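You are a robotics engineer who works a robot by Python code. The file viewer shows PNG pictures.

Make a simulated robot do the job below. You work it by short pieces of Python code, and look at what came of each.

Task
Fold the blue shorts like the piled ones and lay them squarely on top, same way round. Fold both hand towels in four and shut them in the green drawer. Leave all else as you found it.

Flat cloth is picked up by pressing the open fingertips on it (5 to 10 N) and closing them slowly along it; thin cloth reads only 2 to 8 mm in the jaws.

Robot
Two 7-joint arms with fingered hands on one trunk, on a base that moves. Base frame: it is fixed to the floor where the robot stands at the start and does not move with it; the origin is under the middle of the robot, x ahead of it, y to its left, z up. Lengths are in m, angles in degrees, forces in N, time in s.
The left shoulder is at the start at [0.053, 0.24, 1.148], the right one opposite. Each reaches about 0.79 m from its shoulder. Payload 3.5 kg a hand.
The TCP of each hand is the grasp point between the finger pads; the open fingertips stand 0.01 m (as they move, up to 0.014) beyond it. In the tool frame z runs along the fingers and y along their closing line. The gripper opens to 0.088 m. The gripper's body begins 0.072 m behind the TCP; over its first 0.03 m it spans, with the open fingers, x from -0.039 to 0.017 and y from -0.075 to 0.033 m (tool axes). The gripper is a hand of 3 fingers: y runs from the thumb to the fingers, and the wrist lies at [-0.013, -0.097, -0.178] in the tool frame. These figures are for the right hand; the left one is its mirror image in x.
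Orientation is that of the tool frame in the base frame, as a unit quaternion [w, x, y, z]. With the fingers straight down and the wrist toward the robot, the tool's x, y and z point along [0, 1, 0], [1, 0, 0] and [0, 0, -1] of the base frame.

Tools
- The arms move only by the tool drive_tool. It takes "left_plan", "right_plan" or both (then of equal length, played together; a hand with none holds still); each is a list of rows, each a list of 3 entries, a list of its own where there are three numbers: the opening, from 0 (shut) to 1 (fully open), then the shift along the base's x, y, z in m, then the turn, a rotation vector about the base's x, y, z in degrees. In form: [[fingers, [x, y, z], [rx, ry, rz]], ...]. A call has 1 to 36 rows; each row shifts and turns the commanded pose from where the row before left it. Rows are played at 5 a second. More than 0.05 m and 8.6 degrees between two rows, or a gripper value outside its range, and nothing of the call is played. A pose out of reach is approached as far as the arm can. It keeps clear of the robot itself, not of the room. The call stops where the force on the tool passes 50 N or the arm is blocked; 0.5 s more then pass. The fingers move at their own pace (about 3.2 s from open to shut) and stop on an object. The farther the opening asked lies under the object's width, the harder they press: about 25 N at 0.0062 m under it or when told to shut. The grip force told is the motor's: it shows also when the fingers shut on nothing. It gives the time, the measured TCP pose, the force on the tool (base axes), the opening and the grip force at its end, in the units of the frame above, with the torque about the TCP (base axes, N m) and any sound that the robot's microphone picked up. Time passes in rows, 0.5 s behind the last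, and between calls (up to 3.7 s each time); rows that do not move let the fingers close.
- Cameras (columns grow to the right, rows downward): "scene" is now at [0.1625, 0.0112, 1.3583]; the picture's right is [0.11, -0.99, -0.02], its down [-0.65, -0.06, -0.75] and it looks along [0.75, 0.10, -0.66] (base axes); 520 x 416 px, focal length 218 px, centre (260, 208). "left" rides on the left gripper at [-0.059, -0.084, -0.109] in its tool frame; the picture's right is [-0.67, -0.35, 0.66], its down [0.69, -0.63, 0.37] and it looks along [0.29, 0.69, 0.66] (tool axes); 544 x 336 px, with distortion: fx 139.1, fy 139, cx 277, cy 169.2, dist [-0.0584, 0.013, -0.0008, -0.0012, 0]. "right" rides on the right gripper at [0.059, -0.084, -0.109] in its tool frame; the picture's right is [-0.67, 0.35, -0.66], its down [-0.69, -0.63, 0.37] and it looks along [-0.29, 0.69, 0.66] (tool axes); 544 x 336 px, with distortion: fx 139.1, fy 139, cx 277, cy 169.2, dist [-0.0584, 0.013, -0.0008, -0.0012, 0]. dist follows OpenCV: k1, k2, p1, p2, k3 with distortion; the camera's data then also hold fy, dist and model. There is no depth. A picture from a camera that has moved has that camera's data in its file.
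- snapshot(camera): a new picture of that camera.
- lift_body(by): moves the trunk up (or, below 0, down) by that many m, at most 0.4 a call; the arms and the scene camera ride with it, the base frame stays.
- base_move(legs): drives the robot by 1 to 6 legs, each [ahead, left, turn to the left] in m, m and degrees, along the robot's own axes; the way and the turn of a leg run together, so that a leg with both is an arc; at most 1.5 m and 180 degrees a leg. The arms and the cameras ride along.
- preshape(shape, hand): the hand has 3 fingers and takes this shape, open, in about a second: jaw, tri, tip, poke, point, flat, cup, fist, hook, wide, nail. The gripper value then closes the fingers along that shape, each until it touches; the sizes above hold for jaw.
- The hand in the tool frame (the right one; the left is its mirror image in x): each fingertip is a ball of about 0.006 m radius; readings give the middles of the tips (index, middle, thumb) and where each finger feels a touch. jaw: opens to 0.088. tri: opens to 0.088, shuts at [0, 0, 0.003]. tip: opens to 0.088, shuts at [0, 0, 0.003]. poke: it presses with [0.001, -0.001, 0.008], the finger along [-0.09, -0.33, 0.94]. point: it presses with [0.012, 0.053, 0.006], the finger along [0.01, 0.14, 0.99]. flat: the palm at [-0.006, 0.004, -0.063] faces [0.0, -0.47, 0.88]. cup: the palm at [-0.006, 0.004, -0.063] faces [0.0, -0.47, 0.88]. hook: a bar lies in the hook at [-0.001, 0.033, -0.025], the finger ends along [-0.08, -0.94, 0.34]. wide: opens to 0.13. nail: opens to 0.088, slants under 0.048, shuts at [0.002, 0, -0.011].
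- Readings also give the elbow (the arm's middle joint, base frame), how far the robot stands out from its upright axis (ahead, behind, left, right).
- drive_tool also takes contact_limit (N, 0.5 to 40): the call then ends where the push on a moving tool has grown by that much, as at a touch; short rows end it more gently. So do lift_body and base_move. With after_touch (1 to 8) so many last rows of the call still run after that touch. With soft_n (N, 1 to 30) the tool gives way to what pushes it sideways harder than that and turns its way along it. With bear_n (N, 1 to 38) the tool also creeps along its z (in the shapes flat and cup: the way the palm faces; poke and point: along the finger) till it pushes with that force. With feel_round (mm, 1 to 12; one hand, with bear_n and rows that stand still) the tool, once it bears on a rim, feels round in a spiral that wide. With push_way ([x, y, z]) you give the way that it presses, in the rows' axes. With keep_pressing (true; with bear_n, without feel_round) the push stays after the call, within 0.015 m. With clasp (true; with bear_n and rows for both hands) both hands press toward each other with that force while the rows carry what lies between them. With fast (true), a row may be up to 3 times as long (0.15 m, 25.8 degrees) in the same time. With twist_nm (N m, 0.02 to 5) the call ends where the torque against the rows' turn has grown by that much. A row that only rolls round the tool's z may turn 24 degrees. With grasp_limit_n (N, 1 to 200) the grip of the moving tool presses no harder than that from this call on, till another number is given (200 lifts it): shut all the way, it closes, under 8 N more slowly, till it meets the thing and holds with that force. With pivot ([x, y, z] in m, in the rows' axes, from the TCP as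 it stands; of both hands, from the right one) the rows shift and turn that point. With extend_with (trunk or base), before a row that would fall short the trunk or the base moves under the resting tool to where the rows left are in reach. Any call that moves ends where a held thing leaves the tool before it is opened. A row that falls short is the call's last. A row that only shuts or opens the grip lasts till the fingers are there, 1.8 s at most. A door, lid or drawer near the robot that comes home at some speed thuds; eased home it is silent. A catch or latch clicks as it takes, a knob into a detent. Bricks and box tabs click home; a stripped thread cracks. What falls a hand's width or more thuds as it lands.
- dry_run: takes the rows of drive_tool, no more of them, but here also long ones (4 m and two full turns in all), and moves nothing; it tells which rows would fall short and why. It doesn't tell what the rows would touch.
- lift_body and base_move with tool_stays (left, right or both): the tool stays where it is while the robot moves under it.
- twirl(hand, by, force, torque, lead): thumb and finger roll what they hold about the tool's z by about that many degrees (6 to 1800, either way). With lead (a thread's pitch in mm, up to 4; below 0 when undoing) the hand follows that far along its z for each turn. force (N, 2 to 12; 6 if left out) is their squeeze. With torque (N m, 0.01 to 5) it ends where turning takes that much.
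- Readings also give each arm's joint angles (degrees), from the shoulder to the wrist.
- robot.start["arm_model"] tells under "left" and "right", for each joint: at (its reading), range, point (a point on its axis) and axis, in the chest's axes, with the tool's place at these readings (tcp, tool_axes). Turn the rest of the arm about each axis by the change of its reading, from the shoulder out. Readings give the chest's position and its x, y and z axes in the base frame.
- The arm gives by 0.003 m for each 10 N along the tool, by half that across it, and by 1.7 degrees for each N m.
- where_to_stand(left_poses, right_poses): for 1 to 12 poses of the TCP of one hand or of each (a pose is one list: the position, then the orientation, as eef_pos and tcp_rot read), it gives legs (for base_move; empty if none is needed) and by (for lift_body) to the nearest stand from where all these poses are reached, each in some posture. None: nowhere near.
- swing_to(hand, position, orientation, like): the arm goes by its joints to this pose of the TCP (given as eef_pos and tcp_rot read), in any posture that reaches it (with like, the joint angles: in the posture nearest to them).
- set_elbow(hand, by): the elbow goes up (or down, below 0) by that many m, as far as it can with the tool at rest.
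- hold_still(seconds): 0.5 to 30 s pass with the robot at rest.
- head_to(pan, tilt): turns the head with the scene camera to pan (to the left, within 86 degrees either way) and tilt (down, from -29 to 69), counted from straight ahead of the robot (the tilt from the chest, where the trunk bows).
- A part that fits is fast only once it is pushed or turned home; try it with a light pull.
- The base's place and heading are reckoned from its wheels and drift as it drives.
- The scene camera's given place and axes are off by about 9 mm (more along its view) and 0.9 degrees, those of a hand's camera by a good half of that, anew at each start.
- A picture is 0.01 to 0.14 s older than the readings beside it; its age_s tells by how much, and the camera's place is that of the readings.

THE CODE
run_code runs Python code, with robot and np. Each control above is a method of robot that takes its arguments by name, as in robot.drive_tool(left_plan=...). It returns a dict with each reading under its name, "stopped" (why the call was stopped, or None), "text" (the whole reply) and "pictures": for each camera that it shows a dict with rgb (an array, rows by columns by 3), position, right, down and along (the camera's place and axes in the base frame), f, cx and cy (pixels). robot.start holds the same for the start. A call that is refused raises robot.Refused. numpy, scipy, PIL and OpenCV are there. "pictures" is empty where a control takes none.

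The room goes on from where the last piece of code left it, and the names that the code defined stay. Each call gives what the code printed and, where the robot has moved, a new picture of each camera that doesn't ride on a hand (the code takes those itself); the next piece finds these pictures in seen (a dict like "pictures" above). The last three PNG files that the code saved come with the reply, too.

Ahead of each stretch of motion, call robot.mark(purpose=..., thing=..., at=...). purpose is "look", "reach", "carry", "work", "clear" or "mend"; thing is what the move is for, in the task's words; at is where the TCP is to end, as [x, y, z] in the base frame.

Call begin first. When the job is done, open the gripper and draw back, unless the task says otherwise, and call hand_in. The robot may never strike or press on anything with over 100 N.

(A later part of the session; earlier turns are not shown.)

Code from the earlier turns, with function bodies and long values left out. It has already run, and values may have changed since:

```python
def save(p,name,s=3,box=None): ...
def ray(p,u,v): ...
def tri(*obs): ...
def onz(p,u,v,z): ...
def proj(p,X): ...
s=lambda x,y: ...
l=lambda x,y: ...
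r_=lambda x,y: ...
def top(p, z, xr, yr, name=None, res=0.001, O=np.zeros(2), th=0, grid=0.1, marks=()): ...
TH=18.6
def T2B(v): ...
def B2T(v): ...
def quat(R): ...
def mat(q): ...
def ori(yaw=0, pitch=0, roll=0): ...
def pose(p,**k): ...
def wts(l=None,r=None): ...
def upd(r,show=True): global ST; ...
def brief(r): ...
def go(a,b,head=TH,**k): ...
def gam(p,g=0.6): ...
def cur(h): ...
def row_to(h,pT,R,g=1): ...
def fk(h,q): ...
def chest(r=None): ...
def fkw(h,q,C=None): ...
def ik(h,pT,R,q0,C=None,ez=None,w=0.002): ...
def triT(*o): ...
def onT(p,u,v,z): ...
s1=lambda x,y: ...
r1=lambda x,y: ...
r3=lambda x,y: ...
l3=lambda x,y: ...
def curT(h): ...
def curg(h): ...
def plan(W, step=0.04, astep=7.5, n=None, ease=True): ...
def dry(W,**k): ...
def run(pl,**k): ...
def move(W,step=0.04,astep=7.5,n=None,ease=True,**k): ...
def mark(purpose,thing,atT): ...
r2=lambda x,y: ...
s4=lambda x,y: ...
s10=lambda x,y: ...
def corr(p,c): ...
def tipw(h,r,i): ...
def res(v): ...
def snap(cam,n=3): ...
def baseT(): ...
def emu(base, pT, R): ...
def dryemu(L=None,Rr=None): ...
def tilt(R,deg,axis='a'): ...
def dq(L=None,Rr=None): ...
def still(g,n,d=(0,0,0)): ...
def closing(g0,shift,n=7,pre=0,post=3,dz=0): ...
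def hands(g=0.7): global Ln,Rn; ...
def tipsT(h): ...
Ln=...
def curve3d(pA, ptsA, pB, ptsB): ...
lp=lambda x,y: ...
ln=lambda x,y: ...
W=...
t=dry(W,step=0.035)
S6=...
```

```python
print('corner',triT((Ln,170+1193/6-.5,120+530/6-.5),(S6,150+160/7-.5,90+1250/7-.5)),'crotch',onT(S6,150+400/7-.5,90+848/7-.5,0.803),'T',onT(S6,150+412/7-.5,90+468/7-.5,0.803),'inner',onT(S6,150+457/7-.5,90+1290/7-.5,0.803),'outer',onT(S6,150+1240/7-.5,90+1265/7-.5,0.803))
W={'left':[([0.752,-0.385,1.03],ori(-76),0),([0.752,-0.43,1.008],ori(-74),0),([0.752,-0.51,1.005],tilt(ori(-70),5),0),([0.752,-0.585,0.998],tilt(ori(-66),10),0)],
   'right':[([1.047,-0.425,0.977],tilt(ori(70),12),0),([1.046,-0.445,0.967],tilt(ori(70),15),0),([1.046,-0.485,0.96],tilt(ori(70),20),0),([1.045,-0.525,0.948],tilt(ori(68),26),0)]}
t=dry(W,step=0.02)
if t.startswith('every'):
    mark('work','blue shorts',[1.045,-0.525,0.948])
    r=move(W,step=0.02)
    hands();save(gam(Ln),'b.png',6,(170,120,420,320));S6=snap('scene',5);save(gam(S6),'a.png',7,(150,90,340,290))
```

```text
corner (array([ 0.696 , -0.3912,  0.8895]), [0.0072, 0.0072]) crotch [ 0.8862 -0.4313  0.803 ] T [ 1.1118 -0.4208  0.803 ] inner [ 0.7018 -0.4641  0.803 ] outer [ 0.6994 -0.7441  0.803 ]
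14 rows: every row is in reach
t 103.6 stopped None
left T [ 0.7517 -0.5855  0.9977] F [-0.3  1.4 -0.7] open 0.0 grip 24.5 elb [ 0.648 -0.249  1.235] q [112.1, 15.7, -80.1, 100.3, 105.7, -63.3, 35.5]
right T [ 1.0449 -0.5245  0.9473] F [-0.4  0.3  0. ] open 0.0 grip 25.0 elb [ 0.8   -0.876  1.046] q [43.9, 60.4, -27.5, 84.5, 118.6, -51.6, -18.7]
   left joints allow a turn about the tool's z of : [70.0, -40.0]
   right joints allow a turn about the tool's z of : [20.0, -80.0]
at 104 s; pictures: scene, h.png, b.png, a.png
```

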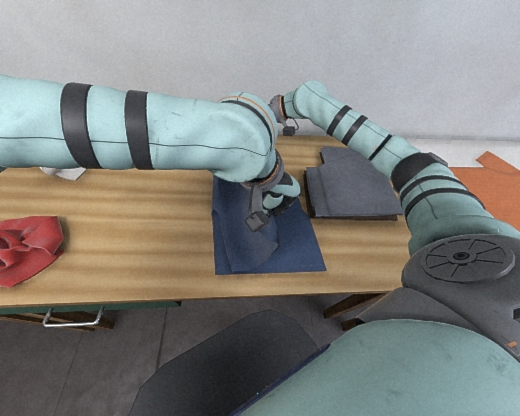

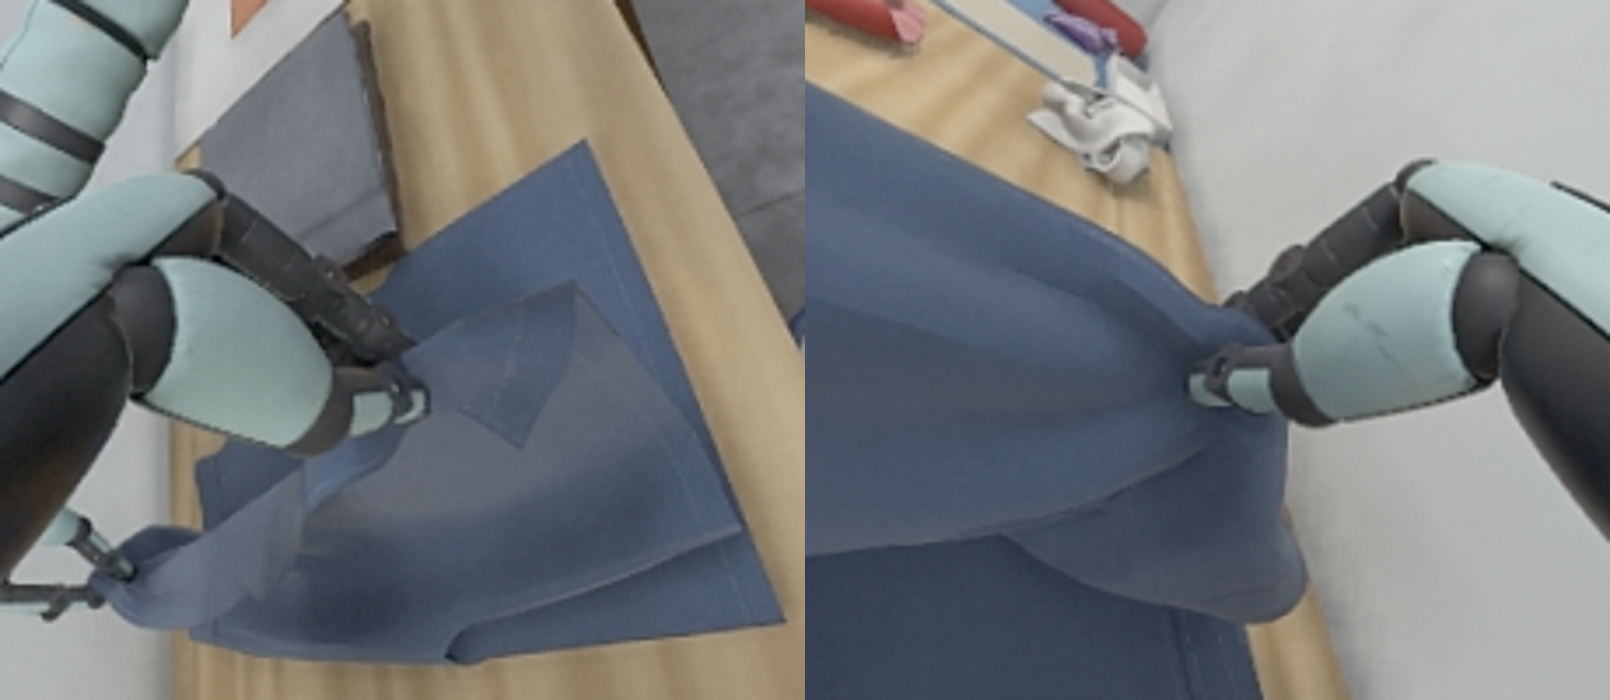

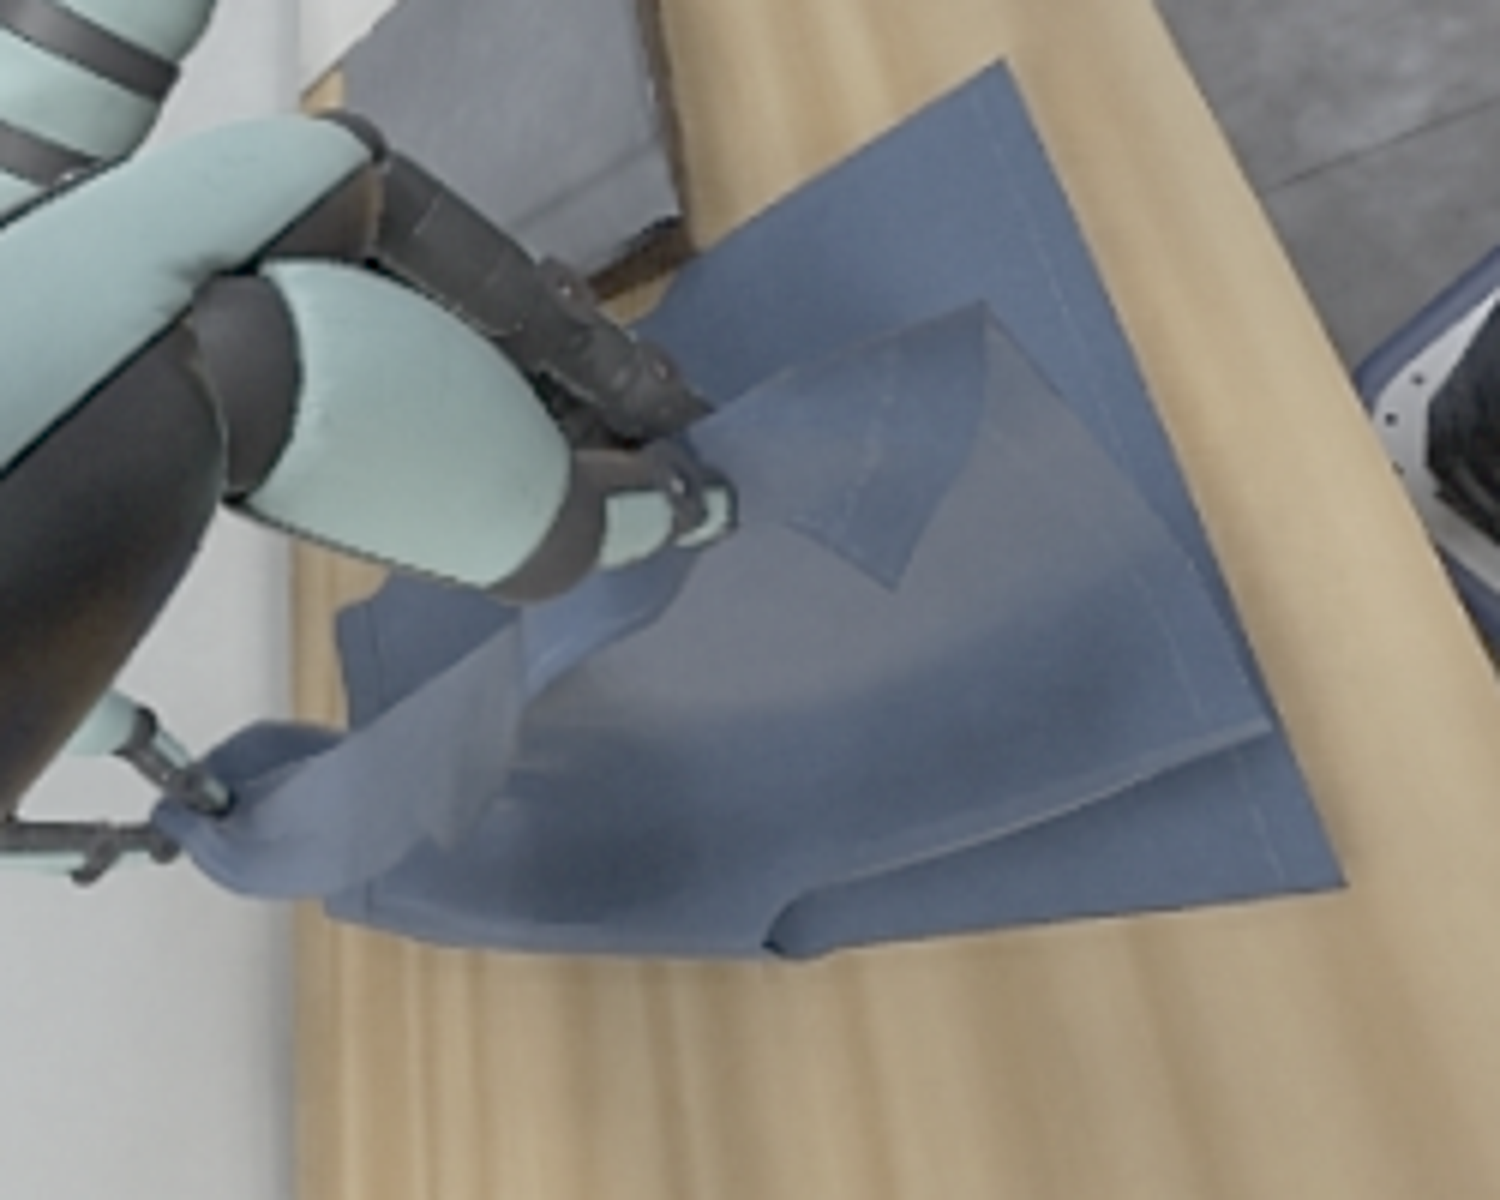

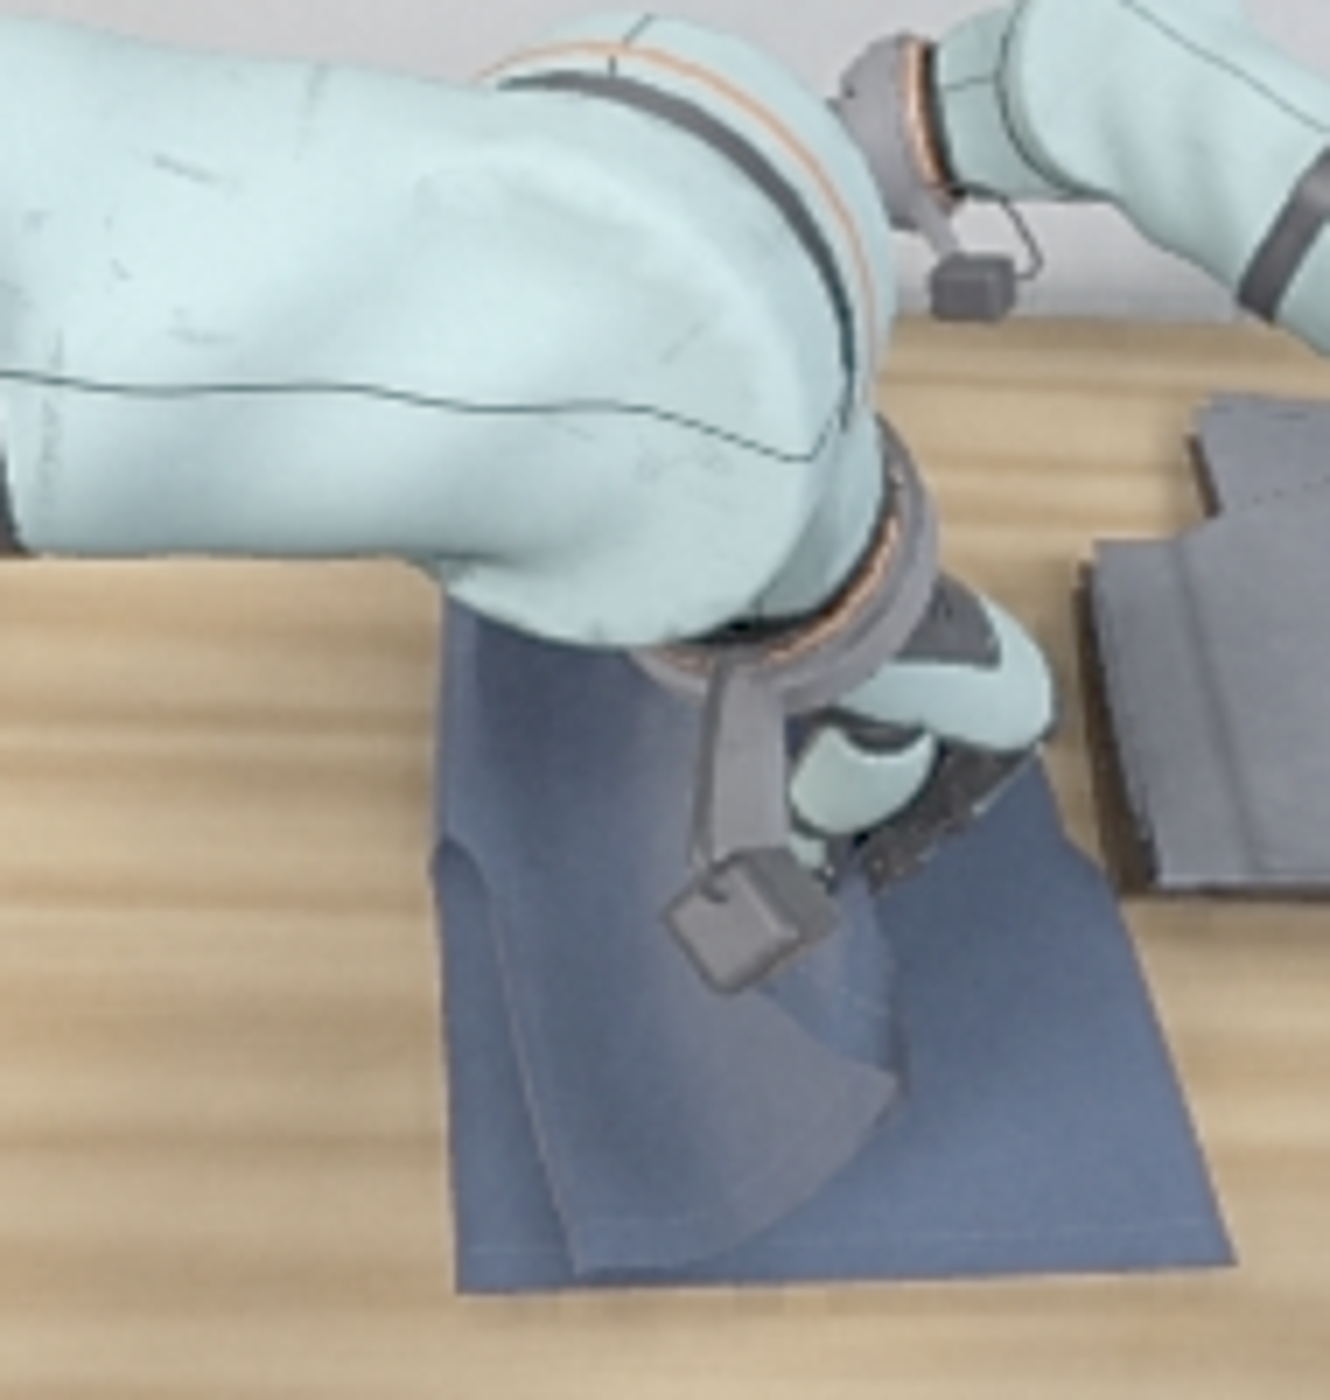

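```python
W={'left':[([0.75,-0.535,1.012],tilt(ori(-68),7),0),([0.748,-0.495,1.012],tilt(ori(-70),5),0),([0.748,-0.535,0.965],tilt(ori(-68),8),0),([0.748,-0.58,0.918],tilt(ori(-66),12),0)],
   'right':[([1.044,-0.485,0.968],tilt(ori(70),22),0),([1.043,-0.455,0.972],tilt(ori(70),20),0),([1.043,-0.49,0.942],tilt(ori(70),25),0),([1.043,-0.53,0.907],tilt(ori(68),30),0)]}
t=dry(W,step=0.022)
if t.startswith('every'):
    mark('mend','blue shorts',[1.043,-0.53,0.907])
    r=move(W,step=0.022)
    hands();save(gam(Ln),'b.png',6,(170,120,420,336));S6=snap('scene',5);top(gam(S6),0.807,(0.65,1.22),(-0.85,-0.3),'c.png',th=TH,grid=0.05,res=0.0006)
```

```text
12 rows: every row is in reach
t 108.2 stopped None
left T [ 0.748  -0.5795  0.9188] F [-0.3  0.6 -0.2] open 0.0 grip 25.3 elb [ 0.655 -0.254  1.186] q [104.8, 11.5, -86.5, 99.9, 93.6, -61.9, 39.6]
right T [ 1.043  -0.5309  0.9073] F [0.5 1.  0.5] open 0.0 grip 24.9 elb [ 0.785 -0.873  1.012] q [37.8, 55.3, -23.1, 81.1, 121.7, -50.7, -29.1]
   left joints allow a turn about the tool's z of : [80.0, -50.0]
   right joints allow a turn about the tool's z of : [20.0, -80.0]
at 109 s; pictures: scene, h.png, b.png, c.png
```

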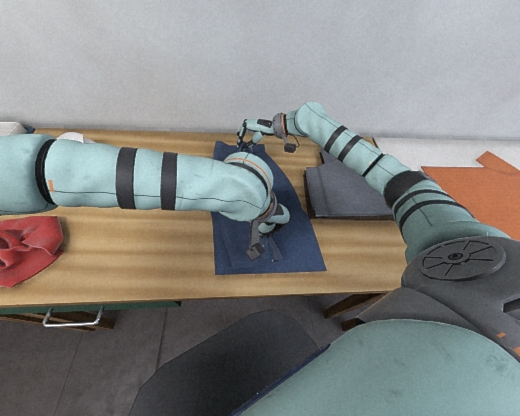

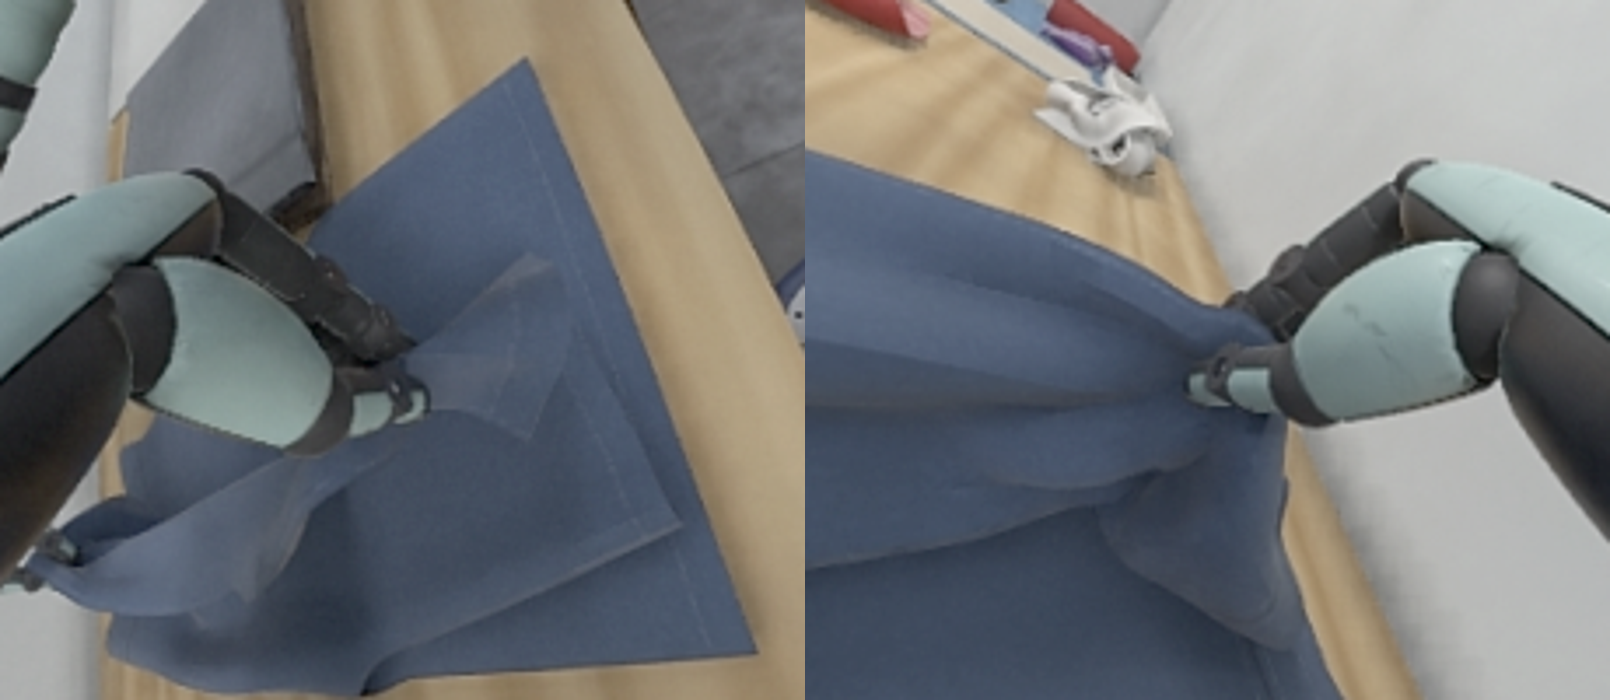

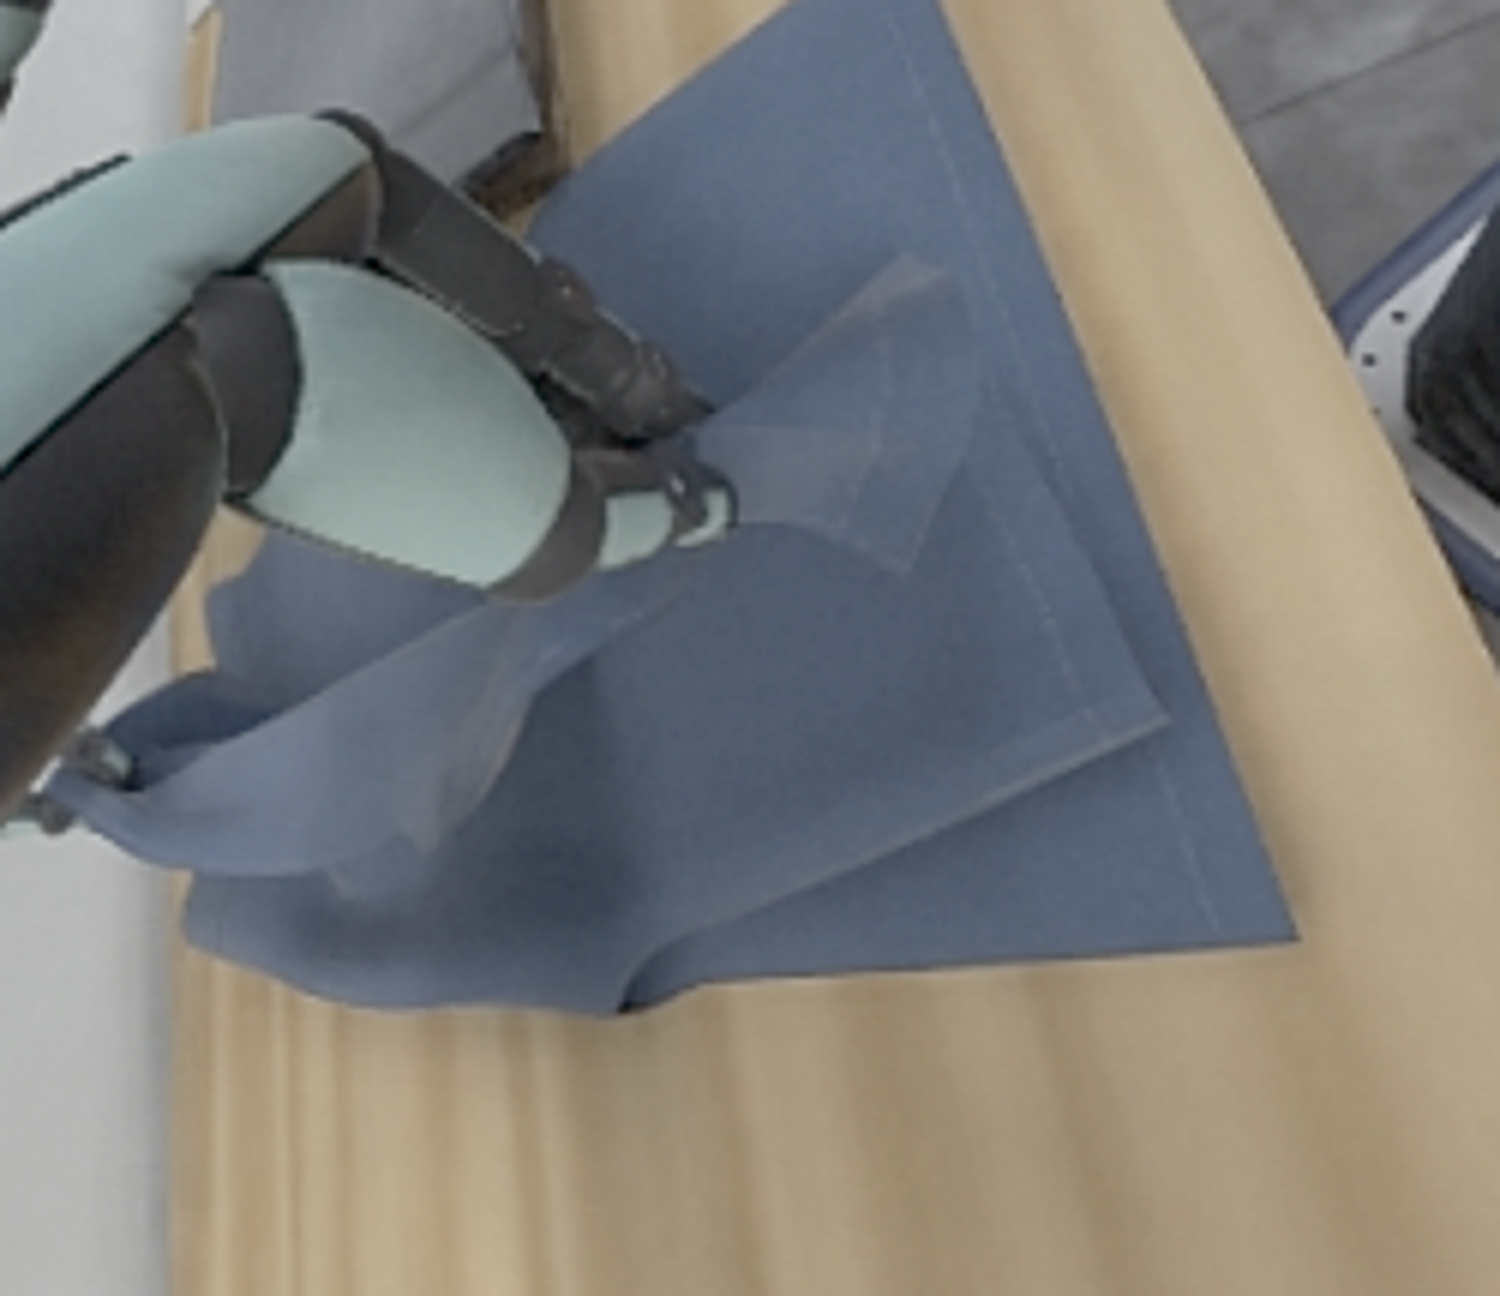

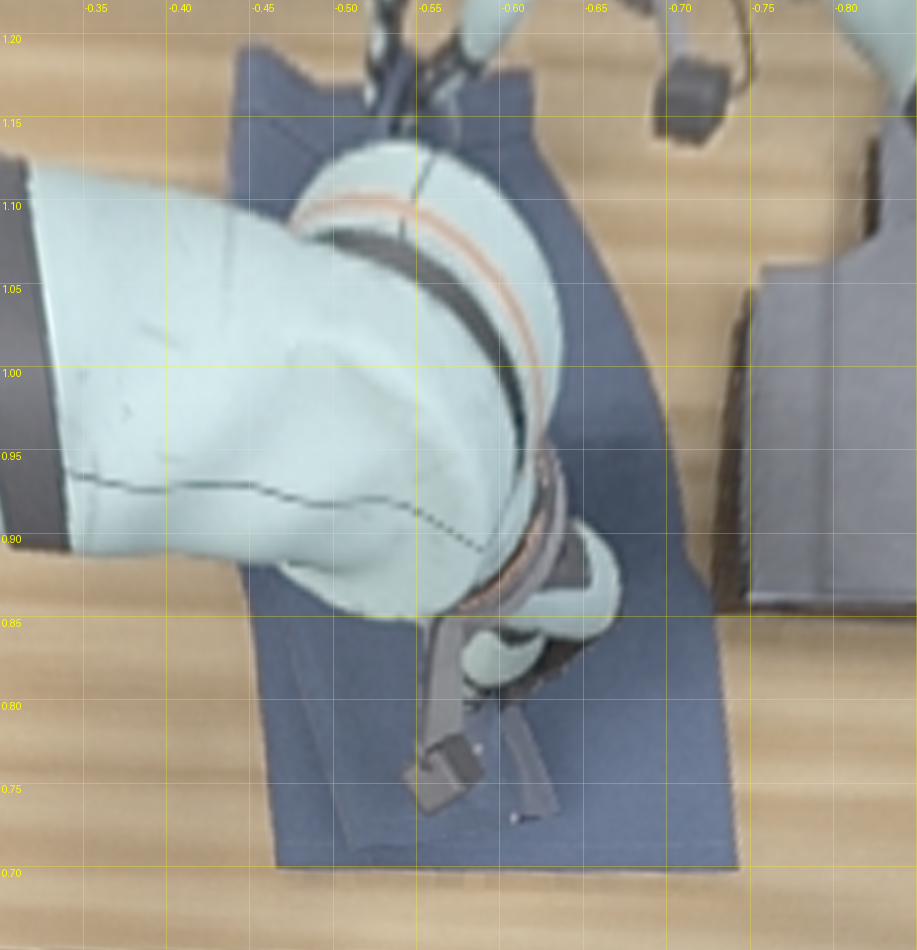

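```python
Ln=snap('left',10);S6=snap('scene',10)
def enh(p,lo=50,hi=150):
    q=dict(p);g=p['rgb'].astype(float).mean(2);q['rgb']=np.repeat((np.clip((g-lo)/(hi-lo),0,1)*255).astype('u1')[...,None],3,2);return q
print(np.percentile(Ln['rgb'][200:280,290:360].mean(2),[2,50,98]),np.percentile(S6['rgb'][230:272,220:280].mean(2),[2,50,98]))
save(enh(Ln,45,110),'a.png',10,(255,150,400,300))
save(enh(S6,40,100),'b.png',14,(205,215,300,285))
uv=proj(S6,T2B([0.709,-0.512,0.807]))[0]
print(triT((Ln,170+1168/6-.5,120+718/6-.5),(S6,uv[0],uv[1])))
```

```text
[42.         50.66666667 62.        ] [38.         63.33333333 97.        ]
(array([ 0.7165, -0.5112,  0.7853]), [0.0002, 0.0002])
at 109 s; pictures: a.png, b.png
```

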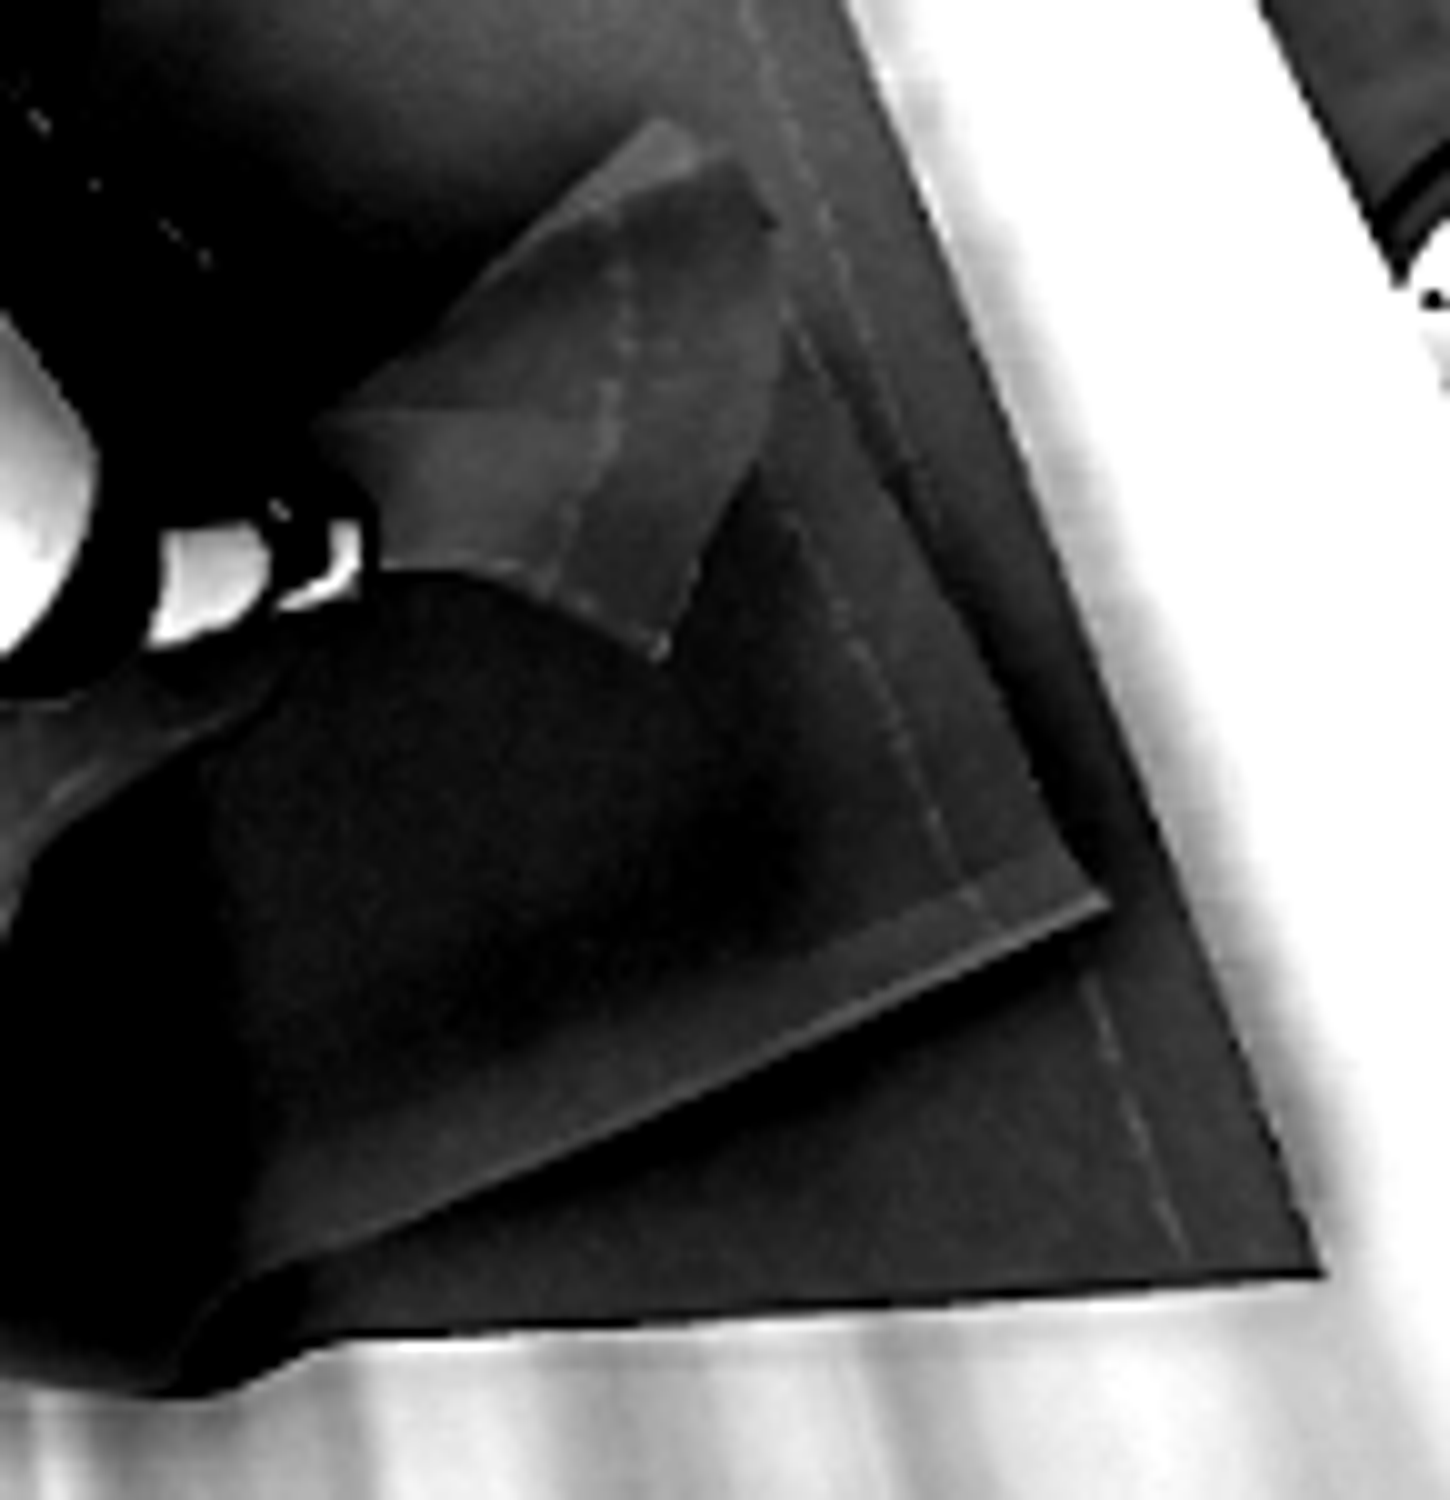

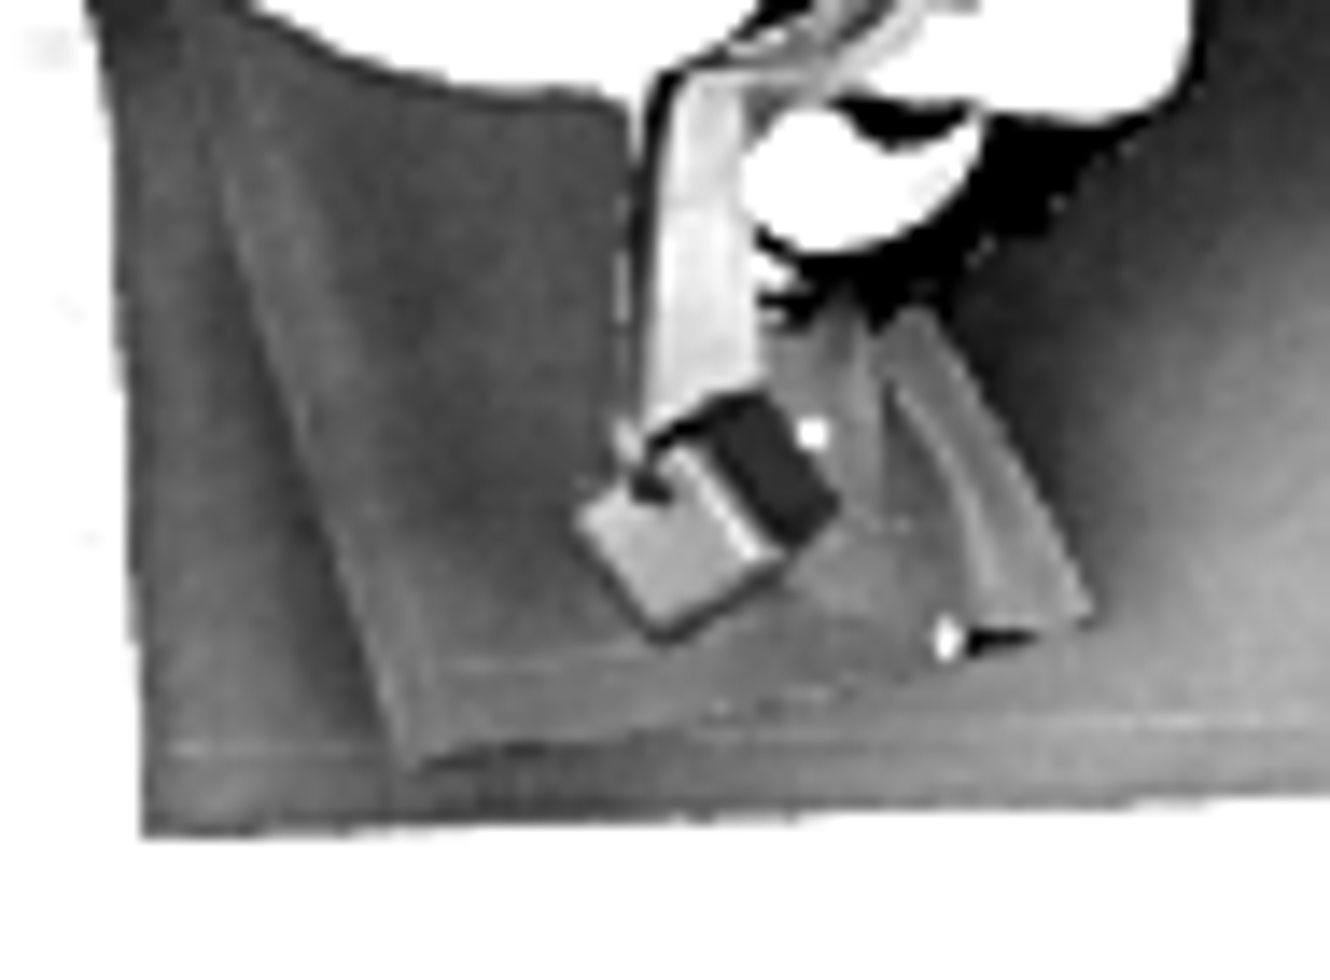

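```python
W={'left':[([0.75,-0.52,1.02],tilt(ori(-70),5),0),([0.75,-0.42,1.03],ori(-74),0),([0.748,-0.42,0.99],ori(-74),0),([0.748,-0.52,0.972],tilt(ori(-69),7),0),([0.748,-0.58,0.92],tilt(ori(-66),12),0)],
   'right':[([1.044,-0.485,0.965],tilt(ori(70),22),0),([1.045,-0.43,0.978],tilt(ori(70),15),0),([1.044,-0.435,0.962],tilt(ori(70),16),0),([1.043,-0.495,0.945],tilt(ori(70),24),0),([1.043,-0.535,0.907],tilt(ori(68),30),0)]}
t=dry(W,step=0.028)
if t.startswith('every'):
    mark('mend','blue shorts',[1.043,-0.535,0.907])
    r=move(W,step=0.028)
    Ln=snap('left',6);save(gam(Ln),'b.png',6,(170,120,420,336));S6=snap('scene',5);top(gam(S6),0.807,(0.65,1.22),(-0.85,-0.3),'c.png',th=TH,grid=0.05,res=0.0006)
```

```text
18 rows: every row is in reach
t 112.9 stopped None
left T [ 0.7484 -0.5801  0.9197] F [ 0.5  0.6 -1.1] open 0.0 grip 25.4 elb [ 0.655 -0.25   1.175] q [102.4, 11.6, -84.5, 99.8, 93.4, -63.8, 38.9]
right T [ 1.0433 -0.5345  0.9069] F [ 0.3 -0.4  0.9] open 0.0 grip 24.8 elb [ 0.783 -0.877  1.013] q [37.4, 55.9, -23.3, 81.4, 122.1, -49.9, -29.5]
   left joints allow a turn about the tool's z of : [80.0, -50.0]
   right joints allow a turn about the tool's z of : [20.0, -80.0]
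at 113 s; pictures: scene, b.png, c.png
```

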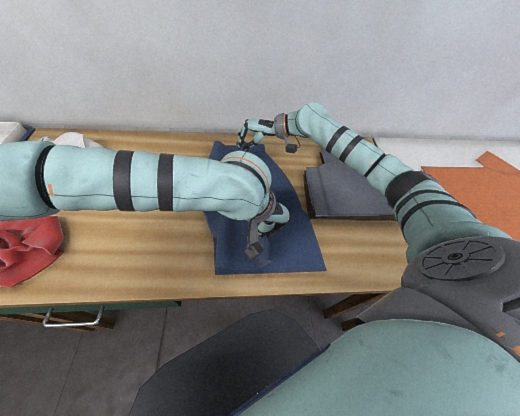

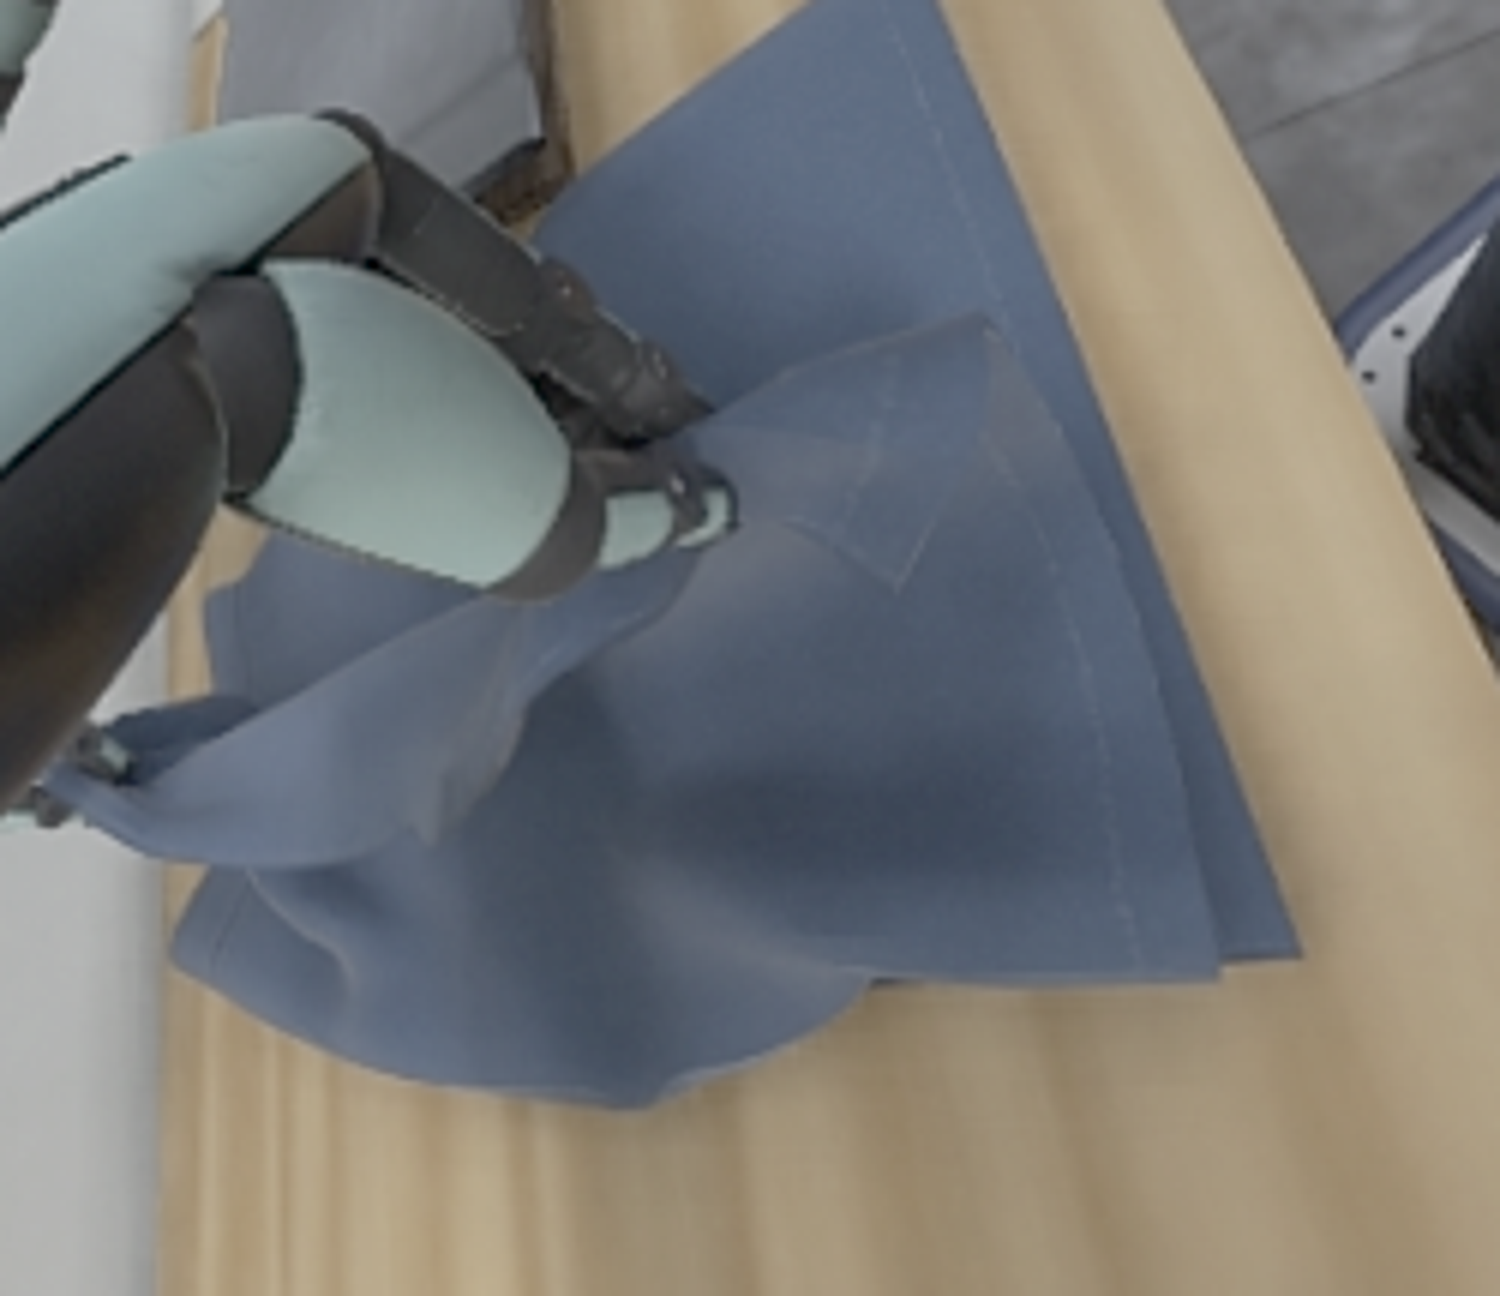

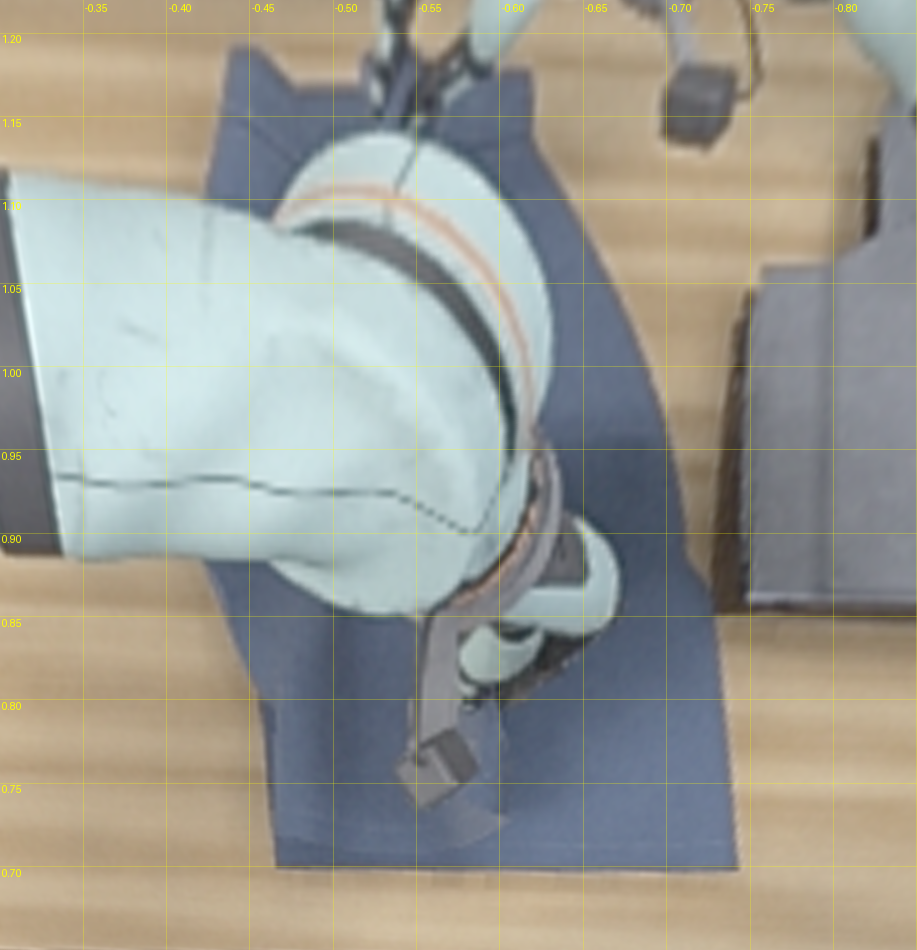

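```python
W={'left':[([0.745,-0.632,0.872],tilt(ori(-64),13),0),([0.742,-0.672,0.83],tilt(ori(-60),10),0)],
   'right':[([1.041,-0.58,0.872],tilt(ori(65),36),0),([1.038,-0.614,0.836],tilt(ori(60),41),0)]}
t=dry(W,step=0.02)
if t.startswith('every'):
    mark('work','blue shorts',[1.038,-0.614,0.836])
    r=move(W,step=0.02)
    hands();S6=snap('scene',5);top(gam(S6),0.807,(0.65,1.22),(-0.85,-0.3),'c.png',th=TH,grid=0.05,res=0.0006);save(gam(Rn),'a.png',3)
```

```text
8 rows: every row is in reach
t 115.2 stopped None
left T [ 0.7425 -0.672   0.83  ] F [ 0.5  0.  -0.8] open 0.0 grip 25.2 elb [ 0.652 -0.344  1.11 ] q [95.9, -9.0, -91.3, 81.5, 78.2, -59.1, 49.4]
right T [ 1.0372 -0.6142  0.8361] F [-0.4  1.3  0.3] open 0.0 grip 25.3 elb [ 0.729 -0.893  0.961] q [22.3, 48.9, -9.4, 71.6, 139.6, -56.0, -49.3]
   left joints allow a turn about the tool's z of : [30.0, 0.0]
   right joints allow a turn about the tool's z of : [30.0, -60.0]
at 116 s; pictures: scene, h.png, c.png, a.png
```

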